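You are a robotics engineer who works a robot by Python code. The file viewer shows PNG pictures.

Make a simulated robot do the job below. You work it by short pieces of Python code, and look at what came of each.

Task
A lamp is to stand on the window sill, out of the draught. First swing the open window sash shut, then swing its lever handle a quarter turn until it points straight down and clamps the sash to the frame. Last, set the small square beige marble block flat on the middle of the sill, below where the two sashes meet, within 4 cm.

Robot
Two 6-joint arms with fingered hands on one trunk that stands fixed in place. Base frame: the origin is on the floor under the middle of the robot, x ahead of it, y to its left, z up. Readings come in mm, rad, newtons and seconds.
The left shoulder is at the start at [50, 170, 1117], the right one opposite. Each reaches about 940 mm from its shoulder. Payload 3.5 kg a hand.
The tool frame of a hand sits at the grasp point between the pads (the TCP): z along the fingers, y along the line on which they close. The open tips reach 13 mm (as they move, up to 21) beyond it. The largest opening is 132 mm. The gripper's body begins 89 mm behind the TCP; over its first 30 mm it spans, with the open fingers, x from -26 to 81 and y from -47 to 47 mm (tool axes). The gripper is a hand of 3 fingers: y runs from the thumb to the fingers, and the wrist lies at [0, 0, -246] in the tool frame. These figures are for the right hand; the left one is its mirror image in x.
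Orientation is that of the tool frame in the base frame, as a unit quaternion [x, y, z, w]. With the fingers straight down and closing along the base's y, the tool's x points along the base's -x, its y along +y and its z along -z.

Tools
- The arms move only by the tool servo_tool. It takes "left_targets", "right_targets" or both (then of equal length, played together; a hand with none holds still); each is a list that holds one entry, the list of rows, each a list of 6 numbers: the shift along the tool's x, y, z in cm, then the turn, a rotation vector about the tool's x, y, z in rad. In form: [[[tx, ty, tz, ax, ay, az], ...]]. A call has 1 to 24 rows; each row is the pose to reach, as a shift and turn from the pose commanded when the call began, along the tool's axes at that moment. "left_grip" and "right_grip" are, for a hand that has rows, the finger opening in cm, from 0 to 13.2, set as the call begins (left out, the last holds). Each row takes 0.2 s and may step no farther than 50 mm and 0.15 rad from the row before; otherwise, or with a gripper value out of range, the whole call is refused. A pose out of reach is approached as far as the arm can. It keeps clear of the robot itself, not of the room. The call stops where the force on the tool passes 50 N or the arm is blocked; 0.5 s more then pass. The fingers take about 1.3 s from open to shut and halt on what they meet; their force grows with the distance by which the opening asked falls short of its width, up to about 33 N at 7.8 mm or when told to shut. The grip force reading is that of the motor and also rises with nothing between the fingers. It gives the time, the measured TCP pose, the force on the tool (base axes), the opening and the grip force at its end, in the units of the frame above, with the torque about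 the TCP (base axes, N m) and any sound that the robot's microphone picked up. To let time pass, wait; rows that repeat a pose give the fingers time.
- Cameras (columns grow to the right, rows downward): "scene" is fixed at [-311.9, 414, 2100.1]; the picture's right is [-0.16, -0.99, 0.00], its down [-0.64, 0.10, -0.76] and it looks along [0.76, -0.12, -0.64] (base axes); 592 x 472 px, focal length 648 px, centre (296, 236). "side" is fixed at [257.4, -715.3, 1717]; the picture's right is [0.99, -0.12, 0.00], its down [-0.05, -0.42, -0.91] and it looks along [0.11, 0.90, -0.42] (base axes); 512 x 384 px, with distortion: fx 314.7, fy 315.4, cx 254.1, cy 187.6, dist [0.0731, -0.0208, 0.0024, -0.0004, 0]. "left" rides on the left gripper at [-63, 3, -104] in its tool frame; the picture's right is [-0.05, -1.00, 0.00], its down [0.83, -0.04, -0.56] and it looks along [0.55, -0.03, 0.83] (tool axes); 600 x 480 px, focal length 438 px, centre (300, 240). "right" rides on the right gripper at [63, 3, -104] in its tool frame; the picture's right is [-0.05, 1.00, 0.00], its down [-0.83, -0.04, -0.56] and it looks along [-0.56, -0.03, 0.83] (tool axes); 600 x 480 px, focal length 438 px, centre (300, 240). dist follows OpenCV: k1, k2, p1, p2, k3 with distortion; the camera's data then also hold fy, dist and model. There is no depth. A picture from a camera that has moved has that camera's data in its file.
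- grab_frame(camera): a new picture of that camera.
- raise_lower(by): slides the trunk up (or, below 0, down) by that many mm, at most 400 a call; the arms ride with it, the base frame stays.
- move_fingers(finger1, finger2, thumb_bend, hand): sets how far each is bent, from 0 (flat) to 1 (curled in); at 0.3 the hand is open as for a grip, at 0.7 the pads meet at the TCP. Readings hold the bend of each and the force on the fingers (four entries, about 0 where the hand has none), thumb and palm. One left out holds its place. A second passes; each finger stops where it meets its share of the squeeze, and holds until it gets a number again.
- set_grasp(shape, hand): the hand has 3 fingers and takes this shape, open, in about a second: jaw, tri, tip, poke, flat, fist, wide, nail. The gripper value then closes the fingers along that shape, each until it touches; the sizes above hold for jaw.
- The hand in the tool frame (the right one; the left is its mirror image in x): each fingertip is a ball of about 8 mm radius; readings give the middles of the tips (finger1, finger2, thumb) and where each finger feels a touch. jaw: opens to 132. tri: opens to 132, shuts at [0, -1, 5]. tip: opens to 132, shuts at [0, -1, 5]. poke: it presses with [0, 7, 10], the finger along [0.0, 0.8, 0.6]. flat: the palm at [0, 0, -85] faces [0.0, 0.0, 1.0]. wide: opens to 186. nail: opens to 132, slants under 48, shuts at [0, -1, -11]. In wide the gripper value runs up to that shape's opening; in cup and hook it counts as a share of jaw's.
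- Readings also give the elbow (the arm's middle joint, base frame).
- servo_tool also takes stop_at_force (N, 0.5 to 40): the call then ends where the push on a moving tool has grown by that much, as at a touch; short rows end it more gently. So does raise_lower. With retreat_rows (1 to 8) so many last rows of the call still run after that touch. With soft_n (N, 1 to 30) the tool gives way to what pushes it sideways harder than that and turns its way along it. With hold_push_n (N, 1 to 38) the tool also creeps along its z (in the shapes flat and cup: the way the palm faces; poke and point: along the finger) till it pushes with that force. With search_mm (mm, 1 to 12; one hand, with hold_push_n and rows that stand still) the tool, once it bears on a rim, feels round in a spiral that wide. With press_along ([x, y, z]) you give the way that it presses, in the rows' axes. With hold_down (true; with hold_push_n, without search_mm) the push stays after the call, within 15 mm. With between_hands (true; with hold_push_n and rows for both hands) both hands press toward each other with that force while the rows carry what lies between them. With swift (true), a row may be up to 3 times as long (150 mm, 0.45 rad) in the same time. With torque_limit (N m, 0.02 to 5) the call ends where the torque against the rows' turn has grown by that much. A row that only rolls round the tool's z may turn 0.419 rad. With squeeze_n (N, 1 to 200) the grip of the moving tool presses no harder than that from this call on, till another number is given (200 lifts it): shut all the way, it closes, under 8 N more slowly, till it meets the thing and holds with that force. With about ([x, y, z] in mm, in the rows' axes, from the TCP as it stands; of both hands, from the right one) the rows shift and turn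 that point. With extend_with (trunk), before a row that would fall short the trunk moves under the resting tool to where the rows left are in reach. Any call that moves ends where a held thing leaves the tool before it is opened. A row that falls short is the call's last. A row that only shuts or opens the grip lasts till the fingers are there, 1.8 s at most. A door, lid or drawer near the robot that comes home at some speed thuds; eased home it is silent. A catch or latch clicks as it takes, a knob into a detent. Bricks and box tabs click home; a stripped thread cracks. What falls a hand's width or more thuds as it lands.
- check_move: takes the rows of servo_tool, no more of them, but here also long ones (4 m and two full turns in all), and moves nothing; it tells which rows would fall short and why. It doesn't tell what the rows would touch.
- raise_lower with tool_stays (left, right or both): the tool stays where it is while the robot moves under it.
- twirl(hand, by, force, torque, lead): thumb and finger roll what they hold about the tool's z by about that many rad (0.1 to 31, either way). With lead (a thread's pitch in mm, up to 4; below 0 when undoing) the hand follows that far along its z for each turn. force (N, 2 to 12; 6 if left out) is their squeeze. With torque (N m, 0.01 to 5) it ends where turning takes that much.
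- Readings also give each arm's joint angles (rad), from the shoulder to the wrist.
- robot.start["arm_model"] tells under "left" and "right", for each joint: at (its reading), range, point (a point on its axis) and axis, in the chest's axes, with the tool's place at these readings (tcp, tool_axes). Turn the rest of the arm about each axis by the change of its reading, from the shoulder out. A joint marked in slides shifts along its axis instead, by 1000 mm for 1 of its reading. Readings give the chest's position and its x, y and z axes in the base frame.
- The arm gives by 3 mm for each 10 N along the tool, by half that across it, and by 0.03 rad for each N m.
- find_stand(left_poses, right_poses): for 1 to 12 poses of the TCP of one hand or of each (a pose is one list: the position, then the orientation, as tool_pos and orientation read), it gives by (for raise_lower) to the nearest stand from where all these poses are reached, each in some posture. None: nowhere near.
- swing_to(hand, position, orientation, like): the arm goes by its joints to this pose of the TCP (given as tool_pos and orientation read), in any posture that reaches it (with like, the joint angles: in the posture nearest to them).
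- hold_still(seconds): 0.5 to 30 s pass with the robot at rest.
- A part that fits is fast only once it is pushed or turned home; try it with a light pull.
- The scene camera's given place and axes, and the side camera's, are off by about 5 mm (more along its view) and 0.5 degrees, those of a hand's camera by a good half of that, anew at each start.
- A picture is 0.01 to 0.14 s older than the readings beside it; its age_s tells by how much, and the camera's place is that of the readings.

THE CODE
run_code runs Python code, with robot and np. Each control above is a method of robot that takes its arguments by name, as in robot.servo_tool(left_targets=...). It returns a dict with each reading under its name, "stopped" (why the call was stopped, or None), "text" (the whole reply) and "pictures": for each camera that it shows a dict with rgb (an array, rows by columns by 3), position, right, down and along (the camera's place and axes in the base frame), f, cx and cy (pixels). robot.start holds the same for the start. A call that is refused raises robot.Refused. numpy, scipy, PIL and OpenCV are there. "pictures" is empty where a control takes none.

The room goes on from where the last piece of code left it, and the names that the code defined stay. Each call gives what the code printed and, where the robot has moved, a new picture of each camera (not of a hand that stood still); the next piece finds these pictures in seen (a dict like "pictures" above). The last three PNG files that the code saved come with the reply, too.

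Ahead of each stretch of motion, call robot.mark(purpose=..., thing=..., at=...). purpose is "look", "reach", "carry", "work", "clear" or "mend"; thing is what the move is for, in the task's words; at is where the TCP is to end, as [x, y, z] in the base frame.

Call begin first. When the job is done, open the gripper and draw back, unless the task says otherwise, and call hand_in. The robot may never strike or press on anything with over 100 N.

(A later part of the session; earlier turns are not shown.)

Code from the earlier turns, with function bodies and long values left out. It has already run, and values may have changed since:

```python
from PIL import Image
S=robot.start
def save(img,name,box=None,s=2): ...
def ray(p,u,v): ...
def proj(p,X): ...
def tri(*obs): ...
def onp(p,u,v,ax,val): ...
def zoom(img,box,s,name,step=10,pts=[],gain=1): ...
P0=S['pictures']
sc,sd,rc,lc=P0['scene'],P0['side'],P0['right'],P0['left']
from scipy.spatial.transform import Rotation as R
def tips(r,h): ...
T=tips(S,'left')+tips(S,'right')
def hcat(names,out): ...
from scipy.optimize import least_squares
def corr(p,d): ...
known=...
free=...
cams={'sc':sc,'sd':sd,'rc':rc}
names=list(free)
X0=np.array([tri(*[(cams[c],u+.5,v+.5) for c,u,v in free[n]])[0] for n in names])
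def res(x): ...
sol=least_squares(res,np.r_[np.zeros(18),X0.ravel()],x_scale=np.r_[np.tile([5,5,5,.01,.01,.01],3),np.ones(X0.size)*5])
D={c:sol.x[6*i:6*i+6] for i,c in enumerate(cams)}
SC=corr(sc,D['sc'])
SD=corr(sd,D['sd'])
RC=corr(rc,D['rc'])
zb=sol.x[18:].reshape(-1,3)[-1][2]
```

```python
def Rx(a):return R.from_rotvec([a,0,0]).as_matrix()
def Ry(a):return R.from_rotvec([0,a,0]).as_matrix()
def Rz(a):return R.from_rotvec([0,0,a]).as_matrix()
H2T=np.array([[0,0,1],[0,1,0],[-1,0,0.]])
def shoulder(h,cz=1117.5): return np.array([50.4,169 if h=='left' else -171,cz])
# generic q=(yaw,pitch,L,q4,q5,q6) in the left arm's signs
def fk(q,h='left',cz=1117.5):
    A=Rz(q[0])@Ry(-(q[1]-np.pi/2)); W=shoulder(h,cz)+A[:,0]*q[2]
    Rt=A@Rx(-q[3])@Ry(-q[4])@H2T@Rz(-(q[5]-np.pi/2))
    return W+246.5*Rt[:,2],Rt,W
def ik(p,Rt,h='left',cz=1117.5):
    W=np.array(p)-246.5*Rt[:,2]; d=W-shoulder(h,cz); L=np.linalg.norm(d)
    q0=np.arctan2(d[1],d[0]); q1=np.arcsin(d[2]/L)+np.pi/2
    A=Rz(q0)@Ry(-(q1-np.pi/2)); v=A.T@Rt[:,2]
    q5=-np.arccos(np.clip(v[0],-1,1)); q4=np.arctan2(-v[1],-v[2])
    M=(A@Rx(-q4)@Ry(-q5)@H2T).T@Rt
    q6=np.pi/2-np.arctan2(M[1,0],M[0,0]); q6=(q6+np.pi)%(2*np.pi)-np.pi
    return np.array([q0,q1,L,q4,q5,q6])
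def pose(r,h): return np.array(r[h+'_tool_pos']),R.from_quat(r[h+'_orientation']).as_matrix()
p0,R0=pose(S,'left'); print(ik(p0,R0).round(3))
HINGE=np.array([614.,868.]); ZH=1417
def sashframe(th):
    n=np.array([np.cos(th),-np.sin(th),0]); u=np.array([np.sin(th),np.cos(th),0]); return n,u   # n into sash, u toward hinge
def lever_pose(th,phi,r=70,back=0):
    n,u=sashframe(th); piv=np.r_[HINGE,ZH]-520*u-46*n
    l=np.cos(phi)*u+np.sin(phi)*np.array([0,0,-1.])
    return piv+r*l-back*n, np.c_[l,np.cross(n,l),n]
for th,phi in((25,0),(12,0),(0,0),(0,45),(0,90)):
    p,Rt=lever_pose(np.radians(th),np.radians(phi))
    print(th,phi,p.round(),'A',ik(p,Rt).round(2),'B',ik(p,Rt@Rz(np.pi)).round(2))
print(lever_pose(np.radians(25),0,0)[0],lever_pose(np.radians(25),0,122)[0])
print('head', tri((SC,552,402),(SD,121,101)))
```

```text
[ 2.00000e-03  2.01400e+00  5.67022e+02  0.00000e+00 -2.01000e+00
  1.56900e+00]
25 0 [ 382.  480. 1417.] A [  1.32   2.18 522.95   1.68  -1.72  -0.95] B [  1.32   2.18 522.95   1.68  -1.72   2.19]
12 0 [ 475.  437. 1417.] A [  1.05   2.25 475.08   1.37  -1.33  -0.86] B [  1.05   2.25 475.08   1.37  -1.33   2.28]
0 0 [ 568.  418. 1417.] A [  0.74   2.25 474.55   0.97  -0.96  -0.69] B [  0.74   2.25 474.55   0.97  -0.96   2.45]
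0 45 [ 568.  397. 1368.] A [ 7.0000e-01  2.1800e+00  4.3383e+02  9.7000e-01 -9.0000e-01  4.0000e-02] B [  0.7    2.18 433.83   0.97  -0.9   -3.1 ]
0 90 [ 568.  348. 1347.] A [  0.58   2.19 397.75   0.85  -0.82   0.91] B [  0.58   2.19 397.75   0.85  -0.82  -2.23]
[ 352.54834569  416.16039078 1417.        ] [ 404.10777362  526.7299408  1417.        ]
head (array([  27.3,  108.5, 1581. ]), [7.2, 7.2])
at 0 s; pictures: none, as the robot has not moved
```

```python
np.set_printoptions(suppress=True,linewidth=160)
from scipy.optimize import minimize
from scipy.interpolate import BSpline
TILT=np.radians(12)
def grip_pose(th,phi,r=65,back=0):
    p,Rt=lever_pose(th,phi,r,back); return p,Rt@Ry(TILT)
for th,phi in((25,0),(12,0),(0,0),(0,45),(0,90)):
    p,Rt=grip_pose(np.radians(th),np.radians(phi)); print(th,phi,p.round(),ik(p,Rt).round(2))
SPH=np.array([[12,45,5,10],[-12,45,5,10],[0,-45,5,10],[12,52,-40,14],[-12,52,-40,14],[0,-52,-40,14],[0,0,-110,48],[0,0,-160,45],[0,0,-200,42],[0,0,-246,55],[-63,3,-104,25]],float)
def segd(P,a,b):
    a=np.array(a,float);b=np.array(b,float);t=np.clip((P-a)@(b-a)/((b-a)@(b-a)),0,1); return np.linalg.norm(P-a-t[:,None]*(b-a),axis=1)
def boxd(P,c,ax,hs):
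    q=np.abs((P-c)@ax)-hs; return np.linalg.norm(np.maximum(q,0),axis=1)+np.minimum(q.max(1),0)
th0=np.radians(25);n0,u0=sashframe(th0)
def clear(q):
    p,Rt,W=fk(q); s=shoulder('left'); a=(W-s)/q[2]
    P=np.vstack([p+SPH[:,:3]@Rt.T,W-a*90,W-a*160,W-a*240]); rr=np.r_[SPH[:,3],55,70,75]
    piv=lever_pose(th0,0,0)[0]
    ds=[boxd(P,np.r_[HINGE,1600]-276*u0+35*n0,np.c_[n0,u0,[0,0,1]],np.array([35,276,580]))-rr,
        segd(P,piv,piv+46*n0)-rr-11, segd(P,piv,piv+125*u0)-rr-10,
        segd(P,(566,254,1417),(566,254,1295))-rr-10,
        segd(P,(50,-170,1140),(560,-170,1335))-rr-75, segd(P,(-60,0,1300),(20,0,1600))-rr-120]
    return np.array(ds)
q0=ik(p0,R0)
pp,Rp=grip_pose(th0,0,r=45,back=55); q1=ik(pp,Rp); print(pp,q1)
NC=8;kn=np.r_[[0]*3,np.linspace(0,1,NC-2),[1]*3]; ts=np.linspace(0,1,41)
B=BSpline(kn,np.eye(NC),3)(ts); SCL=np.array([1,1,300,1,1,1.])
def path(x): return B@np.vstack([q0,x.reshape(-1,6)*SCL,q1])
def resid(x):
    Q=path(x); F=[fk(q) for q in Q]; Ps=np.array([f[0] for f in F]); Rs=R.from_matrix(np.array([f[1] for f in F]))
    dp=np.diff(Ps,axis=0)/50; dr=(Rs[1:]*Rs[:-1].inv()).as_rotvec()/.15
    r=[dp.ravel()*.7,dr.ravel(),3*np.diff(dp,axis=0).ravel(),3*np.diff(dr,axis=0).ravel(),(np.diff(Q,axis=0)/SCL).ravel()*2]
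    for t,q in zip(ts,Q):
        c=clear(q); want=np.full(c.shape,50.); want[1:3]=30 if t>.75 else 45; want[3]=25
        r.append(np.maximum(want-c,0).ravel()*.15)
    r+= [np.maximum(Q[:,1]-2.36,0)*100,np.maximum(432-Q[:,2],0)*.4,np.maximum(-1.95-Q[2:,4],0)*60]
    return np.concatenate(r)
init=np.array([[0,2.05,520,.2,-1.85,1.4],[0,2.2,450,.6,-1.8,1.],[.1,2.3,435,1.1,-1.8,.5],[.4,2.3,435,1.5,-1.8,0],[.8,2.3,435,1.6,-1.8,-.5],[1.1,2.25,460,1.6,-1.7,-.8]])/SCL
so=least_squares(resid,init.ravel(),max_nfev=40)
Q=path(so.x)
for q in Q[::2]: print(q.round(2),fk(q)[0].round(),clear(q).min(1).round())
F=[fk(q) for q in Q];Rs=R.from_matrix(np.array([f[1] for f in F]))
print((Rs[1:]*Rs[:-1].inv()).magnitude().sum(),np.linalg.norm(np.diff([f[0] for f in F],axis=0),axis=1).sum())
```

```text
25 0 [ 380.  475. 1417.] [  1.33   2.25 477.91   1.56  -1.56  -0.89]
12 0 [ 474.  433. 1417.] [  0.98   2.33 436.63   1.14  -1.15  -0.72]
0 0 [ 568.  413. 1417.] [  0.61   2.3  450.89   0.57  -0.81  -0.41]
0 45 [ 568.  394. 1371.] [  0.6    2.28 442.76   0.55  -0.96   0.36]
0 90 [ 568.  348. 1352.] [  0.57   2.29 436.05   0.65  -1.07   1.08]
[ 321.71923918  480.18824559 1417.        ] [  1.486074     2.25398601 474.44039239   1.66090918  -1.68090982  -0.88263696]
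[  0.     2.01 567.02   0.    -2.01   1.57] [ 564.  170. 1114.] [100. 179. 204.  19. 190. 242.]
[ -0.07   2.05 543.2    0.06  -1.91   1.51] [ 565.  121. 1125.] [129. 198. 218.  57. 172. 211.]
[ -0.14   2.07 521.6    0.1   -1.79   1.43] [ 568.   73. 1133.] [157. 219. 236.  95. 147. 185.]
[ -0.19   2.09 501.74   0.16  -1.67   1.34] [ 568.   32. 1146.] [177. 234. 249. 123. 115. 163.]
[ -0.2    2.13 483.18   0.25  -1.6    1.21] [ 558.    4. 1167.] [185. 238. 249. 136.  86. 146.]
[ -0.15   2.19 465.74   0.41  -1.58   1.05] [ 538.   -5. 1201.] [173. 223. 235. 135.  74. 133.]
[ -0.04   2.26 450.43   0.62  -1.61   0.86] [ 511.    5. 1242.] [135. 178. 202. 130.  74. 125.]
[  0.13   2.32 438.56   0.88  -1.67   0.68] [ 480.   35. 1286.] [ 92. 121. 141. 135.  96. 124.]
[  0.38   2.37 431.43   1.18  -1.75   0.52] [ 446.   85. 1329.] [ 46.  67.  73. 120. 151. 129.]
[  0.68   2.38 429.74   1.49  -1.83   0.4 ] [ 407.  153. 1369.] [ 45.  28.  29. 116. 227. 137.]
[  1.01   2.36 431.76   1.79  -1.9    0.31] [ 356.  226. 1404.] [ 55.  53.  54. 150. 307. 145.]
[  1.3    2.34 435.15   2.03  -1.94   0.24] [ 297.  285. 1431.] [ 63.  64.  65. 223. 333. 146.]
[  1.51   2.32 437.57   2.17  -1.95   0.16] [ 250.  321. 1448.] [ 93.  92.  93. 287. 344. 144.]
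[  1.59   2.32 437.41   2.19  -1.92   0.06] [ 235.  341. 1456.] [111. 102. 103. 314. 345. 140.]
[  1.58   2.32 435.89   2.12  -1.86  -0.06] [ 249.  354. 1456.] [103.  92.  93. 310. 343. 139.]
[  1.53   2.33 435.     2.    -1.8   -0.18] [ 276.  366. 1451.] [ 83.  71.  72. 285. 341. 140.]
[  1.48   2.33 436.68   1.89  -1.75  -0.32] [ 299.  380. 1442.] [ 67.  52.  53. 266. 342. 143.]
[  1.47   2.32 442.38   1.82  -1.74  -0.46] [ 310.  400. 1433.] [ 60.  37.  38. 265. 348. 149.]
[  1.48   2.29 451.4    1.77  -1.73  -0.6 ] [ 313.  425. 1426.] [ 68.  30.  31. 277. 358. 157.]
[  1.5    2.27 462.49   1.72  -1.72  -0.74] [ 313.  452. 1420.] [ 80.  41.  41. 294. 370. 168.]
[  1.49   2.25 474.44   1.66  -1.68  -0.88] [ 322.  480. 1417.] [ 84.  53.  46. 306. 382. 179.]
3.5463733710929697 952.4942137287364
at 0 s; pictures: none, as the robot has not moved
```

```python
SPH[9,3]=50
pp,Rp=grip_pose(th0,0,r=40,back=62); q1=ik(pp,Rp); print(pp,q1)
def resid(x):
    Q=path(x); F=[fk(q) for q in Q]; Ps=np.array([f[0] for f in F]); Rs=R.from_matrix(np.array([f[1] for f in F]))
    dp=np.diff(Ps,axis=0)/50; dr=(Rs[1:]*Rs[:-1].inv()).as_rotvec()/.15
    r=[dp.ravel()*.8,dr.ravel(),4*np.diff(dp,axis=0).ravel(),4*np.diff(dr,axis=0).ravel(),(np.diff(Q,axis=0)/SCL).ravel()*2]
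    for t,q in zip(ts,Q):
        c=clear(q); want=np.full(c.shape,42.); want[1:3]=34; want[3]=20
        r.append(np.maximum(want-c,0).ravel()*.12)
    r+= [np.maximum(Q[:,1]-2.375,0)*150,np.maximum(429-Q[:,2],0)*.6,np.maximum(-1.95-Q[2:,4],0)*60]
    return np.concatenate(r)
so=least_squares(resid,so.x,max_nfev=60)
Q=path(so.x)
for q in Q[::2]: print(q.round(2),fk(q)[0].round(),clear(q).min(1).round())
F=[fk(q) for q in Q];Rs=R.from_matrix(np.array([f[1] for f in F]))
print((Rs[1:]*Rs[:-1].inv()).magnitude().sum(),np.linalg.norm(np.diff([f[0] for f in F],axis=0),axis=1).sum())
```

```text
[ 313.26199336  478.61503449 1417.        ] [  1.50875085   2.2569093  472.74456      1.67580156  -1.69810784  -0.877984  ]
[  0.     2.01 567.02   0.    -2.01   1.57] [ 564.  170. 1114.] [100. 179. 204.  24. 190. 242.]
[  0.02   2.09 529.77   0.06  -1.95   1.44] [ 545.  167. 1137.] [106. 169. 187.  33. 195. 205.]
[  0.06   2.17 497.25   0.14  -1.91   1.31] [ 525.  165. 1161.] [ 96. 153. 175.  49. 204. 174.]
[  0.11   2.24 470.52   0.24  -1.88   1.18] [ 505.  163. 1186.] [ 81. 127. 156.  65. 212. 151.]
[  0.18   2.3  450.65   0.37  -1.87   1.04] [ 487.  161. 1208.] [ 76. 107. 129.  64. 212. 136.]
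[  0.26   2.34 438.2    0.52  -1.86   0.9 ] [ 473.  161. 1227.] [ 67.  91. 106.  66. 216. 129.]
[  0.36   2.36 431.73   0.69  -1.87   0.76] [ 460.  163. 1246.] [ 54.  75.  83.  71. 217. 128.]
[  0.46   2.37 429.28   0.86  -1.88   0.63] [ 448.  168. 1265.] [ 42.  58.  61.  79. 223. 130.]
[  0.56   2.38 428.89   1.02  -1.9    0.49] [ 436.  176. 1285.] [ 38.  42.  43.  86. 234. 133.]
[  0.66   2.38 428.93   1.17  -1.91   0.37] [ 422.  186. 1305.] [ 42.  33.  34.  92. 248. 137.]
[  0.76   2.37 429.01   1.31  -1.93   0.25] [ 408.  199. 1324.] [ 40.  35.  36. 102. 264. 139.]
[  0.86   2.37 429.07   1.44  -1.94   0.13] [ 392.  215. 1342.] [ 43.  44.  45. 115. 284. 141.]
[  0.96   2.37 429.02   1.55  -1.94   0.02] [ 375.  234. 1358.] [ 44.  47.  48. 133. 304. 141.]
[  1.08   2.37 428.97   1.65  -1.95  -0.08] [ 356.  256. 1373.] [ 46.  51.  52. 156. 312. 141.]
[  1.19   2.38 429.69   1.73  -1.95  -0.18] [ 338.  280. 1386.] [ 41.  54.  55. 182. 320. 140.]
[  1.3    2.37 432.12   1.78  -1.94  -0.28] [ 321.  305. 1397.] [ 45.  52.  53. 209. 327. 140.]
[  1.39   2.36 437.2    1.81  -1.92  -0.39] [ 310.  332. 1406.] [ 42.  52.  53. 234. 336. 141.]
[  1.45   2.35 445.4    1.8   -1.89  -0.5 ] [ 304.  364. 1413.] [ 50.  38.  39. 257. 346. 146.]
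[  1.49   2.33 455.32   1.77  -1.85  -0.62] [ 303.  400. 1417.] [ 67.  34.  35. 277. 358. 155.]
[  1.51   2.3  465.06   1.72  -1.78  -0.75] [ 306.  439. 1419.] [ 80.  43.  44. 294. 370. 165.]
[  1.51   2.26 472.74   1.68  -1.7   -0.88] [ 313.  479. 1417.] [ 91.  56.  51. 311. 381. 176.]
3.0813665832791877 605.8934619686177
at 0 s; pictures: none, as the robot has not moved
```

```python
def rows_from(base,poses):
    p,Rb=base
    return [[*map(float,Rb.T@(np.array(a)-p)/10),*map(float,R.from_matrix(Rb.T@b).as_rotvec())] for a,b in poses]
def resample(poses,N,ease=(.45,.75),ease_end=(.4,.7)):
    from scipy.spatial.transform import Slerp
    Ps=np.array([a for a,b in poses]);Rs=R.from_matrix(np.array([b for a,b in poses]))
    s=np.r_[0,np.cumsum(np.maximum(np.maximum(np.linalg.norm(np.diff(Ps,axis=0),axis=1)/50,(Rs[1:]*Rs[:-1].inv()).magnitude()/.15),1e-6))]
    w=np.ones(N); w[:len(ease)]=ease
    if len(ease_end): w[-len(ease_end):]=ease_end[::-1]
    t=np.minimum(np.cumsum(w)/w.sum()*s[-1],s[-1])
    print('step share',round(s[-1]/w.sum(),2))
    Ro=Slerp(s,Rs)(t).as_matrix()
    return [(np.array([np.interp(x,s,Ps[:,k]) for k in range(3)]),Ro[i]) for i,x in enumerate(t)]
Qd=BSpline(kn,np.eye(NC),3)(np.linspace(0,1,200))@np.vstack([q0,so.x.reshape(-1,6)*SCL,q1])
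ps=resample([fk(q)[:2] for q in Qd],24)
rows=rows_from((p0,R0),ps)
c=robot.check_move(left_targets=[rows]); print(c['text'])
```

```text
step share 0.92
every row is in reach
left fingertips at the last pose, as now bent (base frame): [[313.0, 465.0, 1491.0], [318.0, 489.0, 1491.0], [315.0, 478.0, 1342.0]]
at 0 s; pictures: scene, side
```

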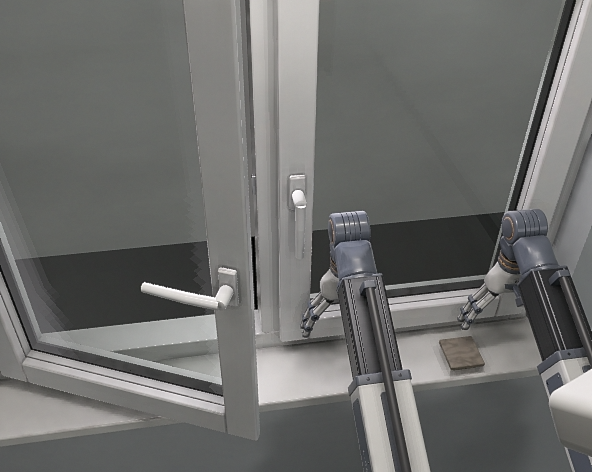

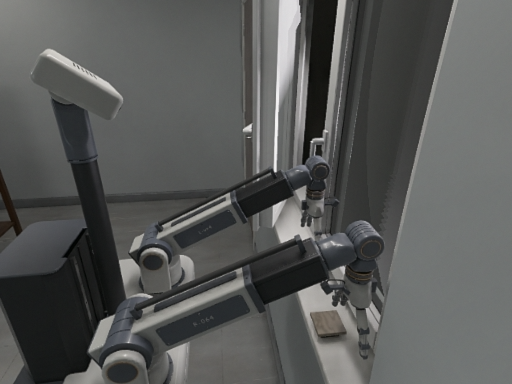

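```python
robot.mark(purpose='reach',thing='lever handle of the open window sash',at=[float(v) for v in pp.round()])
r=robot.servo_tool(left_targets=[rows],left_grip=6.5)
print(r['text']); cmdL=(pp,Rp)
```

```text
time: 5.8
left_tool_pos: [309.8, 477.9, 1417.1]
left_orientation: [0.552, 0.439, 0.441, 0.554]
left_wrist_force: [-0.7, 0.0, 0.3]
left_moment: [-0.04, -0.01, 0.01]
left_width: 64.3
left_grasp_force: 0.0
left_shape: jaw
left_bend: [0.51, 0.51, 0.51]
left_finger forces: [0.0, 0.0, 0.1, 0.0, 0.1, 0.0]
left_fingertips: [[-12.0, 38.9, 5.0], [12.5, 39.9, 5.1], [0.4, -40.9, 4.5]]
left_joint angles: [1.517, 2.262, 0.0, 0.051, 1.682, -1.7, -0.874]
left_elbow: [63.9, 455.0, 1356.9]
right_tool_pos: [561.3, -169.0, 1079.1]
right_orientation: [-0.001, 1.0, 0.0, -0.001]
right_wrist_force: [0.4, 0.1, 0.1]
right_moment: [-0.01, 0.01, 0.0]
right_width: 131.6
right_grasp_force: 0.0
right_shape: jaw
right_bend: [0.3, 0.3, 0.3]
right_finger forces: [0.0, 0.0, 0.0, 0.1, 0.0, 0.0]
right_fingertips: [[12.2, 73.4, 4.9], [-12.3, 74.3, 5.1], [-0.4, -75.1, 4.4]]
right_joint angles: [0.0, 1.958, 0.0, 0.133, 0.0, -1.96, -1.571]
right_elbow: [471.1, -171.0, 1287.5]
left joints allow a turn about the tool's z of: [2.094, -3.84]
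trunk travel left (down, up): [-602.0, 108.0]
chest position: [-0.0, 0.0, 1116.6]
chest axes: [[1.0, 0.0, -0.0004], [0.0, 1.0, -0.0004], [0.0004, 0.0004, 1.0]]
at 6 s; pictures: scene, left, side
```

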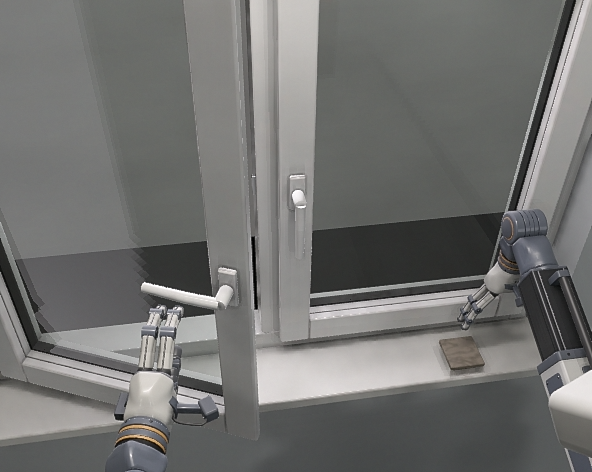

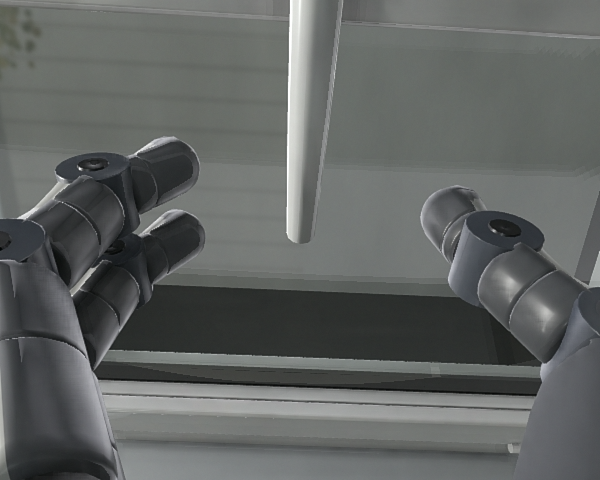

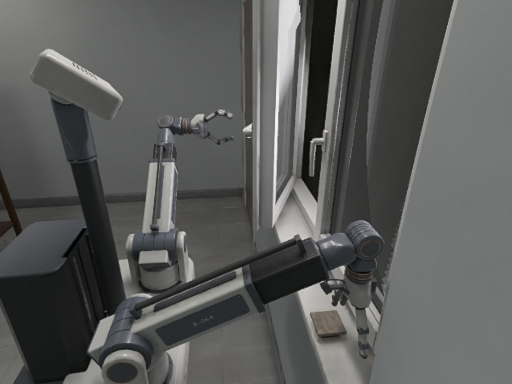

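```python
r1=r;P1=dict(seen)
T1=tips(r1,'left')
zoom(P1['scene']['rgb'],(130,260,245,345),10,'a.png',step=5,pts=[proj(SC,X)-.5 for X in T1])
zoom(P1['side']['rgb'],(200,100,340,190),9,'b.png',step=5,pts=[proj(SD,X)-.5 for X in T1],gain=1.3)
zoom(P1['left']['rgb'],(120,0,500,300),3,'c.png',step=20,pts=[proj(P1['left'],X)-.5 for X in T1])
```

```text
at 6 s; pictures: a.png, b.png, c.png
```

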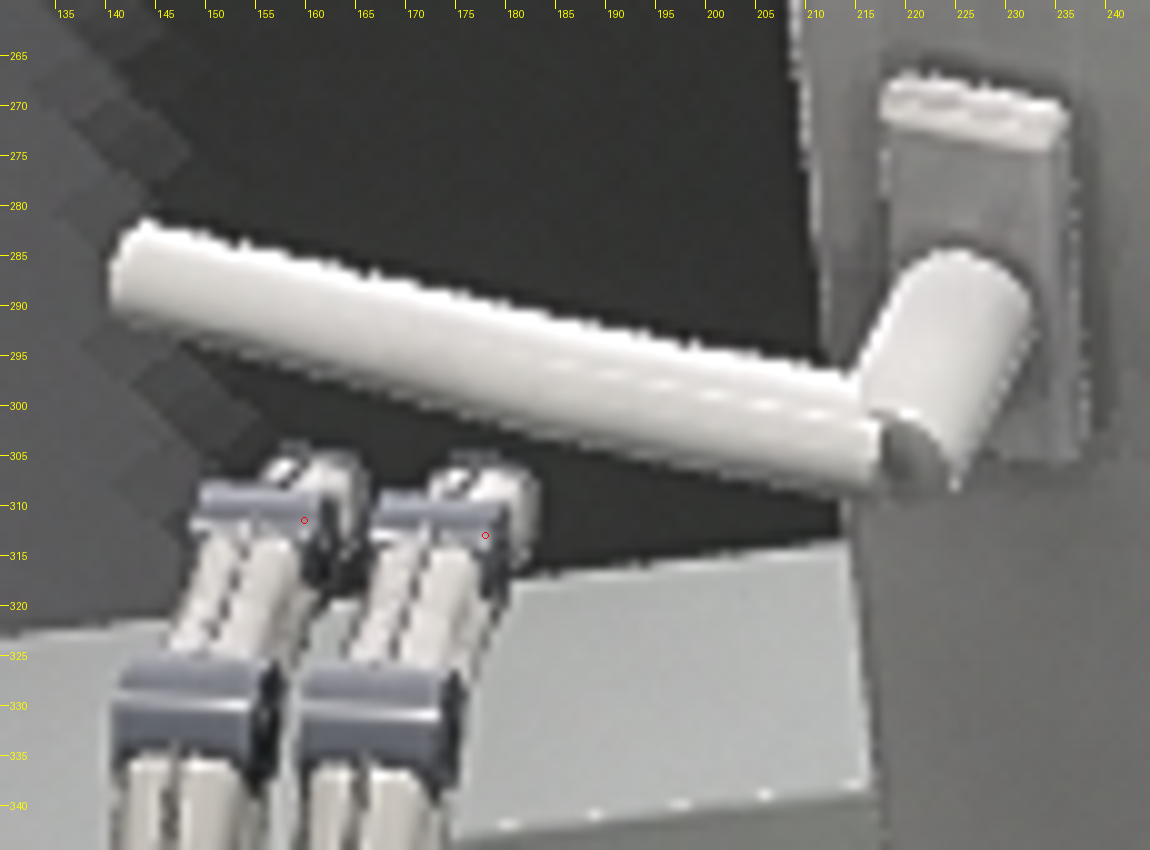

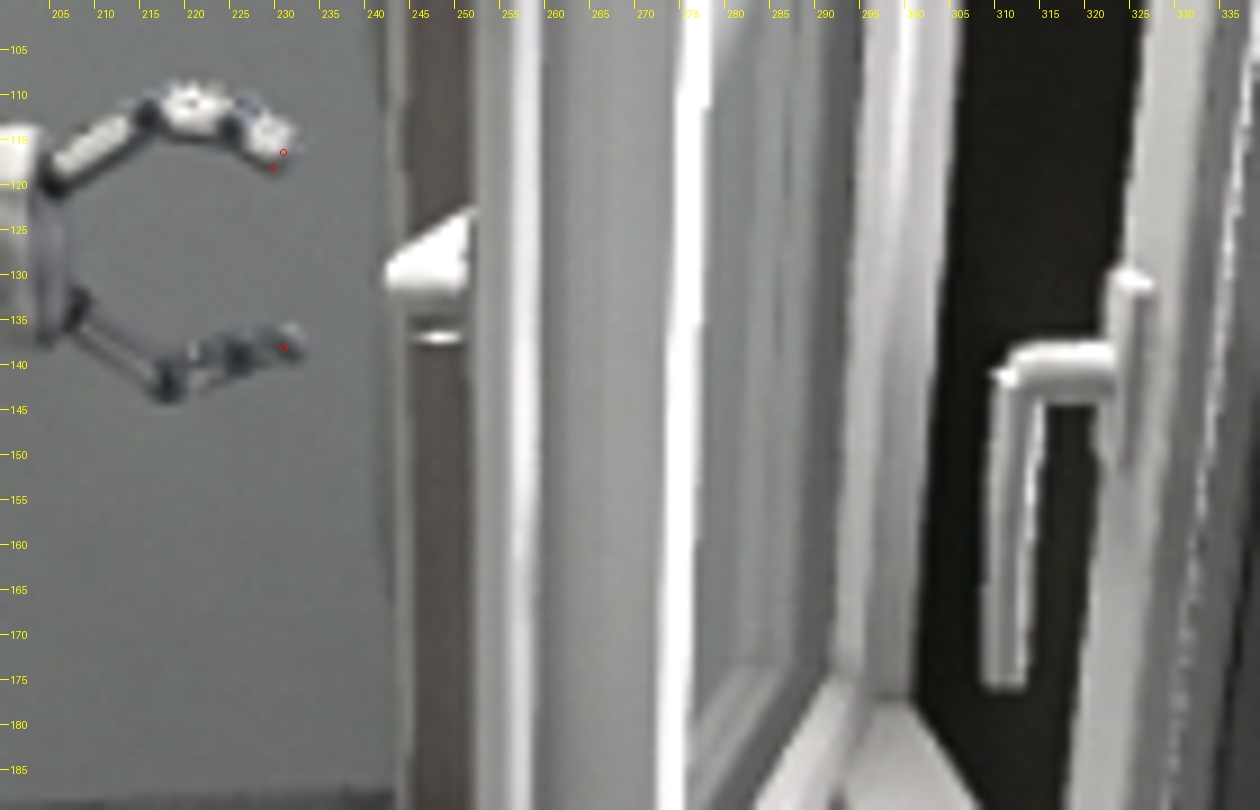

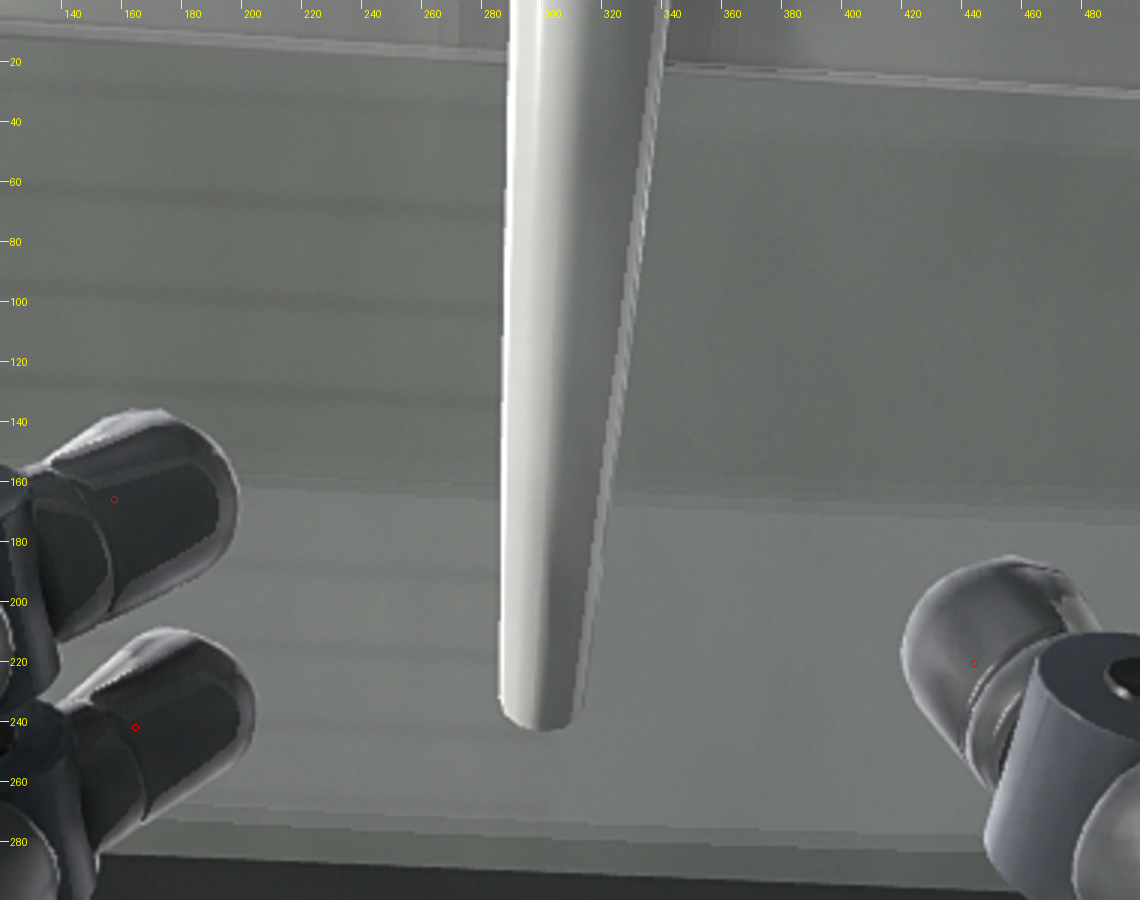

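```python
l1=P1['left']
cams={'sc':sc,'sd':sd,'rc':rc,'l1':l1}
known+= [('sc',T1[0],(177.8,311.5)),('sc',T1[1],(160.2,310)),('sd',T1[2],(231.3,137.6)),('sd',T1[0],(229.6,116.6)),
 ('l1',T1[0],(171,165)),('l1',T1[1],(178,237)),('l1',T1[2],(448,214))]
free.update({'ltip':[('sc',142,286.5),('l1',300.5,235)],'lelbow':[('sc',221.5,303.5),('sd',245.3,130.3)],'rtip':[('sc',299,256.5),('sd',311,175.5)],
 'rneck':[('sc',297.3,195),('sd',322.5,141)]})
def BA():
    names=list(free); nc=len(cams)
    X0=np.array([tri(*[(cams[c],u+.5,v+.5) for c,u,v in free[n]])[0] for n in names])
    def res(x):
        C={c:corr(cams[c],x[6*i:6*i+6]) for i,c in enumerate(cams)}; r=[]
        for i,c in enumerate(cams):
            s=(5,.0087) if c in('sc','sd') else (3,.005)
            r+=list(x[6*i:6*i+3]/s[0])+list(x[6*i+3:6*i+6]/s[1])
        for c,X,uv in known: r+=list((proj(C[c],X)-.5-uv)/(.8 if c in('sc','sd') else 4))
        for n,X in zip(names,x[6*nc:].reshape(-1,3)):
            for c,u,v in free[n]: r+=list((proj(C[c],X)-.5-(u,v))/(.8 if c in('sc','sd') else 2))
        return np.array(r)
    sol=least_squares(res,np.r_[np.zeros(6*nc),X0.ravel()],x_scale=np.r_[np.tile([5,5,5,.01,.01,.01],nc),np.ones(X0.size)*5])
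    D={c:sol.x[6*i:6*i+6] for i,c in enumerate(cams)}
    print({c:d.round(4) for c,d in D.items()},sol.cost)
    Xs=dict(zip(names,sol.x[6*nc:].reshape(-1,3)))
    for n in Xs:print(n,Xs[n].round(1))
    return D,Xs
D,Xs=BA()
SC=corr(sc,D['sc']);SD=corr(sd,D['sd']);RC=corr(rc,D['rc']);L1=corr(l1,D['l1'])
zb=Xs['sb'][2]
for nm,uv in dict(rs_bl=(281,341),rs_br=(521,313),rs_joint=(495,316),ls_corner=(256.8,440),ls_j1=(226.5,432),ls_j2=(27,381.5),ls_end=(1,375)).items():
    print(nm,onp(SC,uv[0]+.5,uv[1]+.5,2,zb))
zl=Xs['ltip'][2]
print([onp(SC,u+.5,v+.5,2,zl) for u,v in((142,286.5),(180,295.5),(214,303),(220.5,304),(225,291.5))])
```

```text
{'sc': array([ 3.1742, -5.2961, -7.8353, -0.0056, -0.0056, -0.0037]), 'sd': array([-0.8053,  4.6639, -0.1493, -0.0033, -0.0007,  0.0004]), 'rc': array([-0.4812, -1.8088, -0.5907, -0.0009,  0.0004, -0.0003]), 'l1': array([-3.1851,  0.2828,  2.3854,  0.0011, -0.0006,  0.0004])} 10.975732982402254
bFL [ 575.3  -58.  1007.7]
bFR [ 574.5 -131.1 1010.3]
bNR [ 498.  -131.7 1010.2]
bNL [ 498.5  -57.6 1007.8]
rh [ 564.6  255.7 1418.8]
rp [ 606.4  254.3 1452.4]
sb [ 383.8  365.5 1017.9]
ltip [ 410.2  520.4 1416.9]
lelbow [ 358.1  406.5 1416.9]
rtip [ 573.1  255.9 1296.9]
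rneck [ 601.1  255.4 1417.3]
rs_bl [ 617.3  285.8 1017.9]
rs_br [ 614.8 -264.2 1017.9]
rs_joint [ 615.2 -202.1 1017.9]
ls_corner [ 383.7  365.4 1017.9]
ls_j1 [ 409.8  420.2 1017.9]
ls_j2 [ 591.   811.5 1017.9]
ls_end [ 616.3  866.6 1017.9]
[array([ 410.3,  520.3, 1416.9]), array([ 382.6,  465.1, 1416.9]), array([ 359.6,  416.9, 1416.9]), array([ 356.1,  407.8, 1416.9]), array([ 380.7,  399.4, 1416.9])]
at 6 s; pictures: none, as the robot has not moved
```

```python
HINGE=np.array([616.,867.]); ZH=1417.; th0=np.radians(25.0)
def lever_pose(th,phi,r=70,back=0):
    n,u=sashframe(th); piv=np.r_[HINGE,ZH]-525.3*u-40.5*n
    l=np.cos(phi)*u+np.sin(phi)*np.array([0,0,-1.])
    return piv+r*l-back*n, np.c_[l,np.cross(n,l),n]
print(lever_pose(th0,0,0)[0],lever_pose(th0,0,124)[0])
RG=70
pg,Rg=grip_pose(th0,0,r=RG,back=0); print(pg)
base=pose(r1,'left')
ps=resample([base,(pg,Rg)],5,ease=(.8,),ease_end=(.4,.8))
robot.mark(purpose='reach',thing='lever handle of the open window sash',at=[float(v) for v in pg.round()])
r=robot.servo_tool(left_targets=[rows_from(base,ps)],left_grip=4.2)
def brief(r,h):
    print('t',r['time'],'stopped',r['stopped'],{k[len(h)+1:]:v for k,v in r.items() if k.startswith(h+'_') and k!=h+'_elbow'},r['chest position'])
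    for l in r['text'].splitlines():
        if not l.startswith(('left_','right_','time','chest','trunk')): print('  ',l)
brief(r,'left')
```

```text
[ 357.29316173  408.03255907 1417.        ] [ 409.69782619  520.41472466 1417.        ]
[ 386.87644005  471.47410416 1417.        ]
step share 0.39
t 7.3 stopped None {'tool_pos': [388.9, 470.8, 1417.9], 'orientation': [0.555, 0.441, 0.438, 0.552], 'wrist_force': [-0.9, 0.0, 0.0], 'moment': [-0.01, 0.0, -0.02], 'width': 40.3, 'grasp_force': 0.2, 'shape': 'jaw', 'bend': [0.58, 0.58, 0.58], 'finger forces': [0.0, 0.0, 0.1, 0.0, 0.1, 0.0], 'fingertips': [[-12.6, 27.8, 5.1], [11.8, 27.6, 4.4], [0.4, -30.0, 3.8]], 'joint angles': [1.304, 2.255, 0.0, 0.058, 1.541, -1.543, -0.885]} [0.1, 0.1, 1116.6]
   left joints allow a turn about the tool's z of: [2.094, -3.84]
at 7 s; pictures: scene, left, side
```

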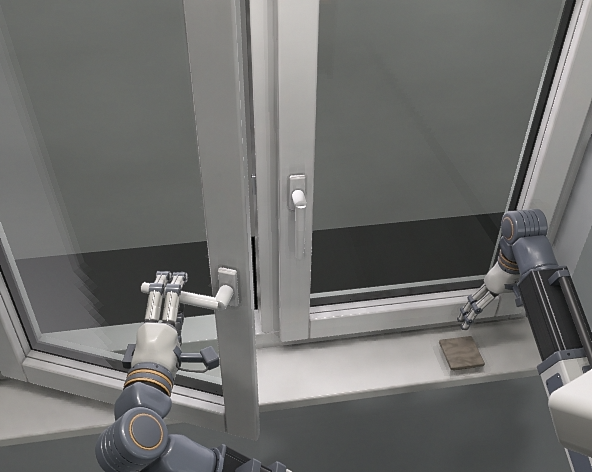

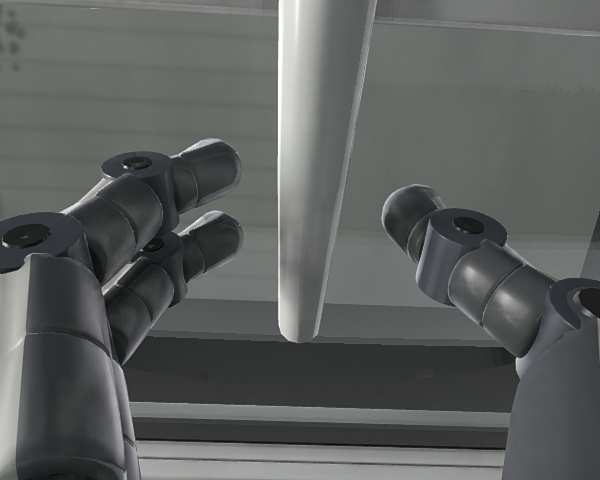

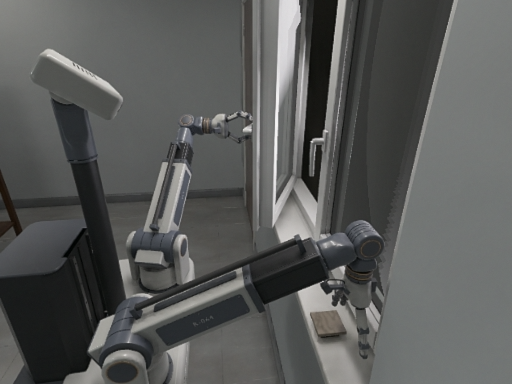

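```python
r2=r;P2=dict(seen)
dl=D['l1']; Rt1=pose(r1,'left')[1]
def corrL(p,rr):
    M=pose(rr,'left')[1]@Rt1.T; return corr(p,np.r_[M@dl[:3],M@dl[3:]])
L2=corrL(P2['left'],r2)
X,e=tri((L1,301,235.5),(L2,299,332)); print(X,e)
p2,R2=pose(r2,'left')
print('tip in tool',R2.T@(X-p2), R2.T@(Xs['ltip']-p2),'grip pt in tool',R2.T@(pg-p2))
zoom(P2['left']['rgb'],(120,0,500,380),3,'c.png',step=20,pts=[proj(L2,X)-.5 for X in tips(r2,'left')+[lever_pose(th0,0,k)[0] for k in range(20,130,13)]])
```

```text
[ 402.6  517.6 1416.7] [0.4, 0.4]
tip in tool [48.68791597 -1.150318    2.74474173] [53.17210955 -0.91802734  9.54798694] grip pt in tool [ 0.19860656 -0.91251309 -2.11827443]
at 7 s; pictures: c.png
```

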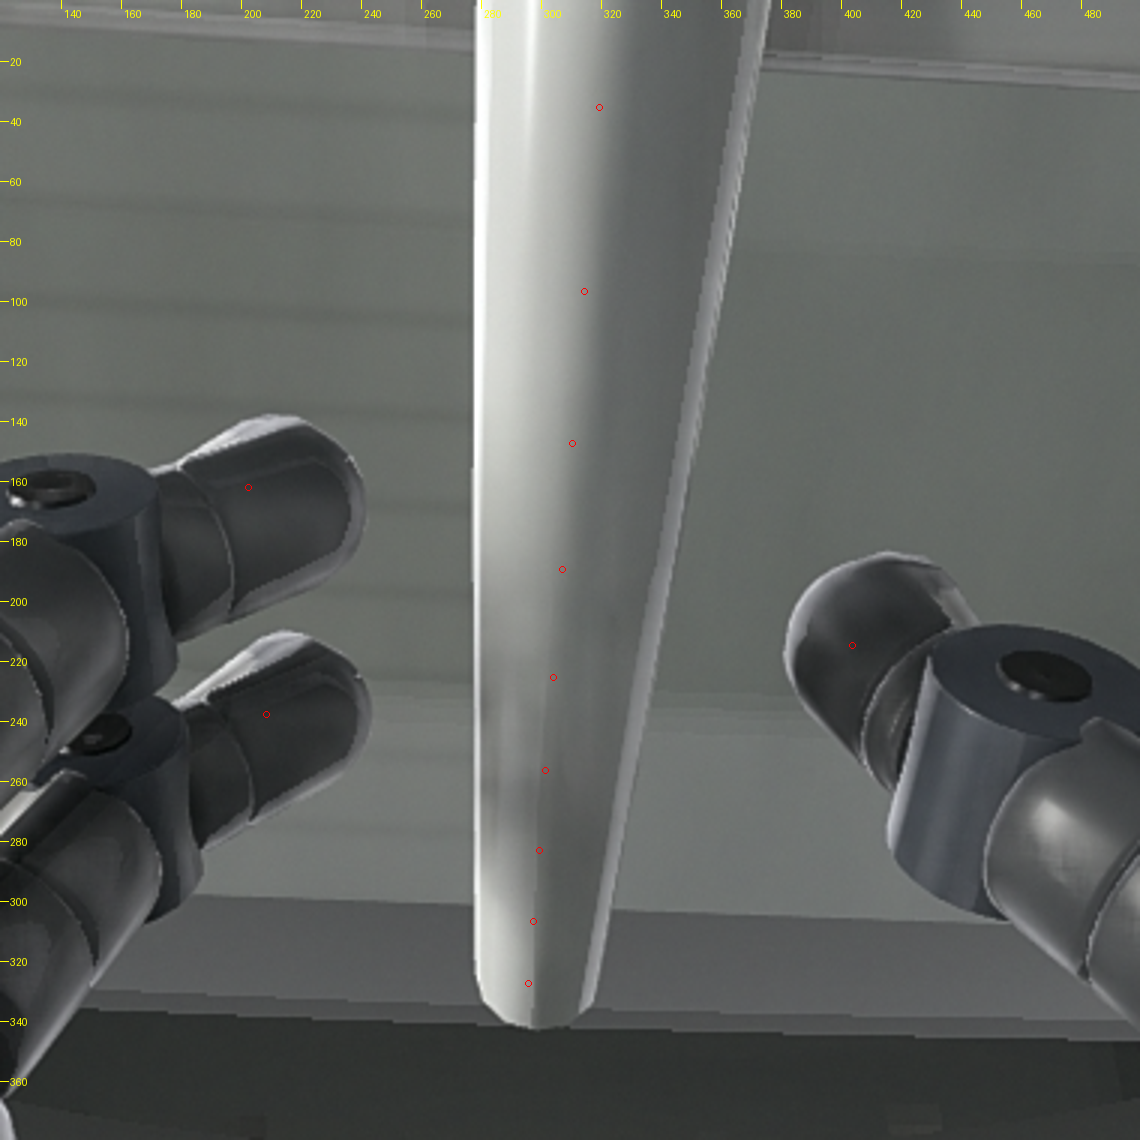

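```python
row=[0,-.05,-.6,0,0,0]
r=robot.servo_tool(left_targets=[[row,row,row]],left_grip=0)
brief(r,'left'); r3=r
```

```text
t 8.4 stopped None {'tool_pos': [381.8, 472.7, 1417.7], 'orientation': [0.555, 0.441, 0.439, 0.552], 'wrist_force': [0.1, -0.2, 1.1], 'mean force': [0.0, -0.06, -0.06], 'moment': [0.02, -0.04, 0.02], 'width': 13.5, 'grasp_force': 0.0, 'shape': 'jaw', 'bend': [0.65, 0.65, 0.66], 'finger forces': [0.9, 1.4, 0.0, 0.0, 0.7, 0.0], 'fingertips': [[-11.8, 16.0, 6.0], [11.3, 16.2, 6.1], [0.6, -16.7, 3.5]], 'touch': [[-10.9, 8.2, 4.2], [11.3, 10.0, 5.8], [-0.2, -7.2, 4.0]], 'joint angles': [1.319, 2.257, 0.0, 0.058, 1.552, -1.555, -0.885]} [-0.0, 0.0, 1116.6]
   left joints allow a turn about the tool's z of: [2.094, -3.84]
at 8 s; pictures: scene, left, side
```

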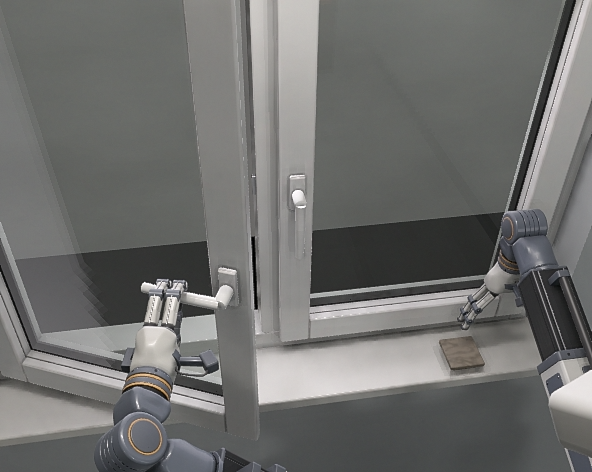

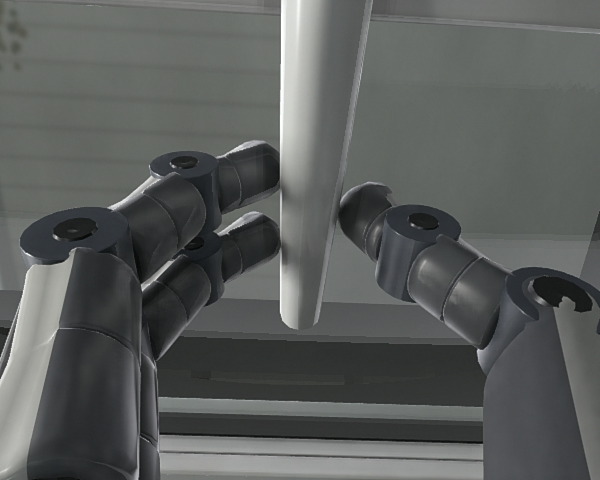

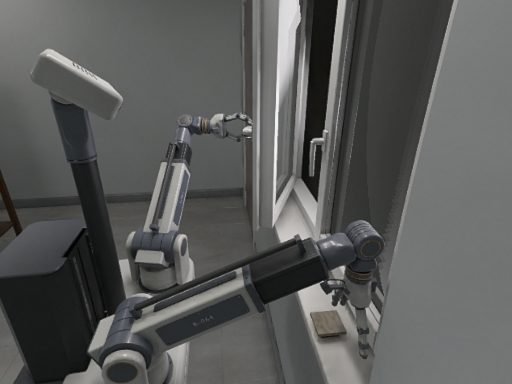

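```python
def about(ps,c,rv):
    M=R.from_rotvec(rv).as_matrix(); return c+M@(ps[0]-c),M@ps[1]
g0=pose(r3,'left'); H3=np.r_[HINGE,ZH]
N=15; tt=np.arange(1,N+1)/N; ss=tt*tt*(3-2*tt)
ps=[about(g0,H3,[0,0,np.radians(22.5)*s]) for s in ss]
print([ik(*p).round(2) for p in ps[::4]],ps[-1][0])
robot.mark(purpose='work',thing='open window sash',at=[float(v) for v in about(g0,H3,[0,0,th0])[0].round()])
r=robot.servo_tool(left_targets=[rows_from(g0,ps)])
brief(r,'left'); r4=r; cmdL=ps[-1]
```

```text
[array([  1.32,   2.26, 476.35,   1.55,  -1.55,  -0.89]), array([  1.18,   2.3 , 452.95,   1.39,  -1.38,  -0.82]), array([  0.92,   2.33, 436.53,   1.06,  -1.1 ,  -0.68]), array([  0.7 ,   2.32, 442.81,   0.74,  -0.9 ,  -0.52])] [ 550.51949087  413.08984047 1417.7       ]
t 11.7 stopped None {'tool_pos': [550.8, 413.0, 1417.5], 'orientation': [0.457, 0.539, 0.54, 0.457], 'wrist_force': [-2.0, 1.1, 0.0], 'moment': [0.04, 0.01, 0.07], 'width': 13.5, 'grasp_force': 32.0, 'shape': 'jaw', 'bend': [0.67, 0.67, 0.66], 'finger forces': [14.8, 16.7, 0.1, 0.0, 31.5, 0.0], 'fingertips': [[-11.6, 12.5, 5.7], [12.2, 13.6, 4.8], [0.8, -13.2, 2.5]], 'touch': [[-11.0, 9.1, 2.8], [11.8, 9.4, 5.1], [0.1, -8.0, 2.8]], 'joint angles': [0.668, 2.314, 0.0, 0.024, 0.682, -0.869, -0.485]} [0.2, 0.1, 1116.6]
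   left joints allow a turn about the tool's z of: [2.443, -3.491]
at 12 s; pictures: scene, left, side
```

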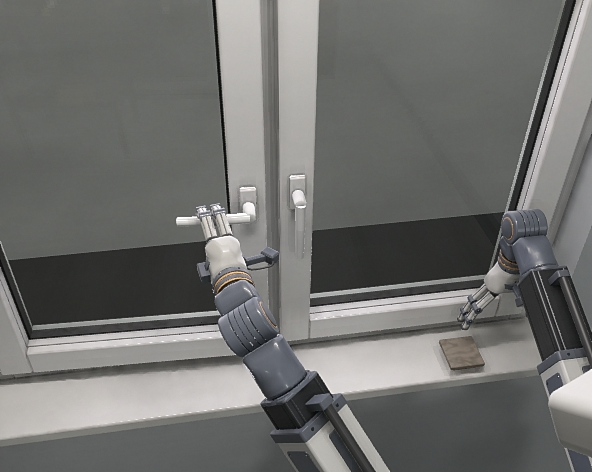

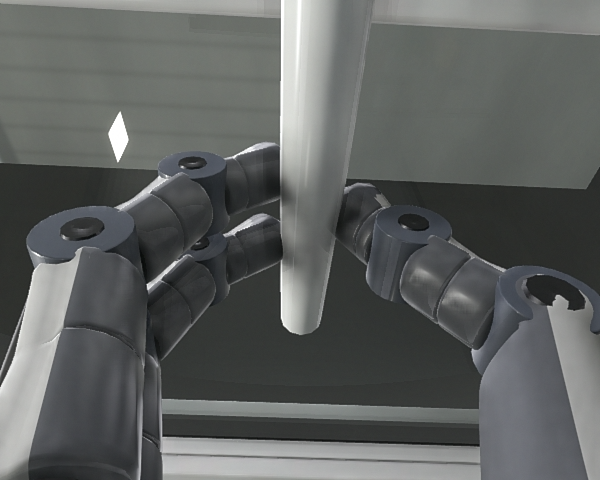

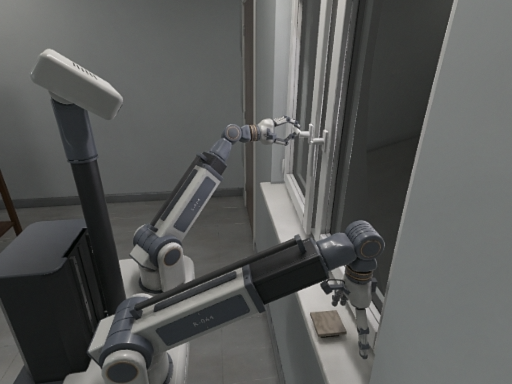

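```python
ps=[about(cmdL,H3,[0,0,np.radians(a)]) for a in (.55,1.1,1.55,1.9,2.2,2.5,2.8,3.1,3.4,3.7)]
r=robot.servo_tool(left_targets=[rows_from(cmdL,ps)],stop_at_force=15)
brief(r,'left'); r5=r
```

```text
t 14.5 stopped stopped in row 10 (left hand): the force on the tool changed by as much as was asked; the commanded pose now lies on the row's line, as far along as the tool got {'tool_pos': [572.8, 412.2, 1416.7], 'orientation': [0.44, 0.552, 0.557, 0.437], 'wrist_force': [-6.3, 2.7, 0.4], 'moment': [0.03, 0.04, 0.1], 'width': 14.3, 'grasp_force': 32.7, 'shape': 'jaw', 'bend': [0.68, 0.67, 0.66], 'finger forces': [13.3, 17.9, 0.1, 0.0, 32.6, 0.0], 'fingertips': [[-11.8, 12.1, 4.2], [12.2, 13.6, 4.8], [0.8, -13.2, 2.5]], 'touch': [[-10.5, 8.0, 2.3], [11.6, 8.9, 3.4], [-0.4, -7.9, 1.5]], 'joint angles': [0.578, 2.299, 0.0, 0.031, 0.496, -0.791, -0.368]} [-0.3, 0.3, 1116.6]
   left joints allow a turn about the tool's z of: [2.618, -3.316]
   stopped in row 10 (left hand): the force on the tool changed by as much as was asked; the commanded pose now lies on the row's line, as far along as the tool got
at 14 s; pictures: scene, left, side
```

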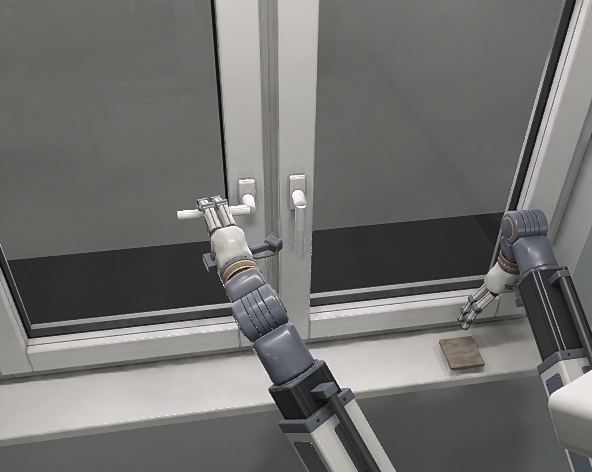

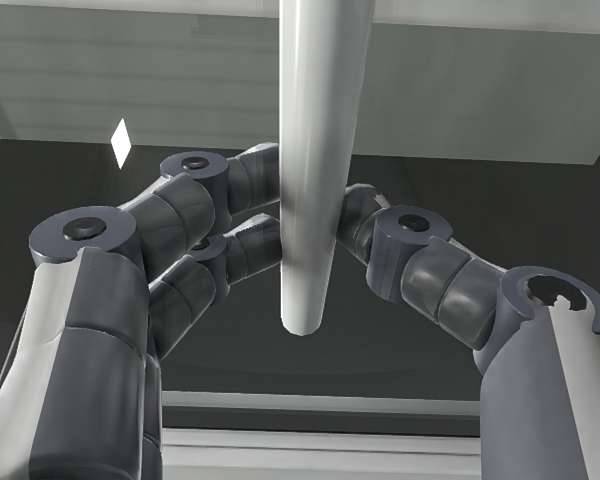

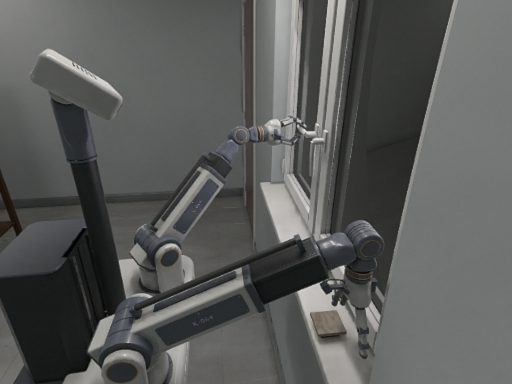

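```python
P5=dict(seen); p5,R5=pose(r5,'left')
zoom(P5['scene']['rgb'],(165,160,325,270),8,'a.png',step=10)
zoom(P5['scene']['rgb'],(200,290,340,370),8,'b.png',step=10,gain=1.2)
zoom(P5['side']['rgb'],(280,110,350,190),12,'c.png',step=5,gain=1.2)
print(R5.round(3))
```

```text
[[-0.23  -0.001  0.973]
 [ 0.973 -0.008  0.23 ]
 [ 0.008  1.     0.003]]
at 14 s; pictures: a.png, b.png, c.png
```

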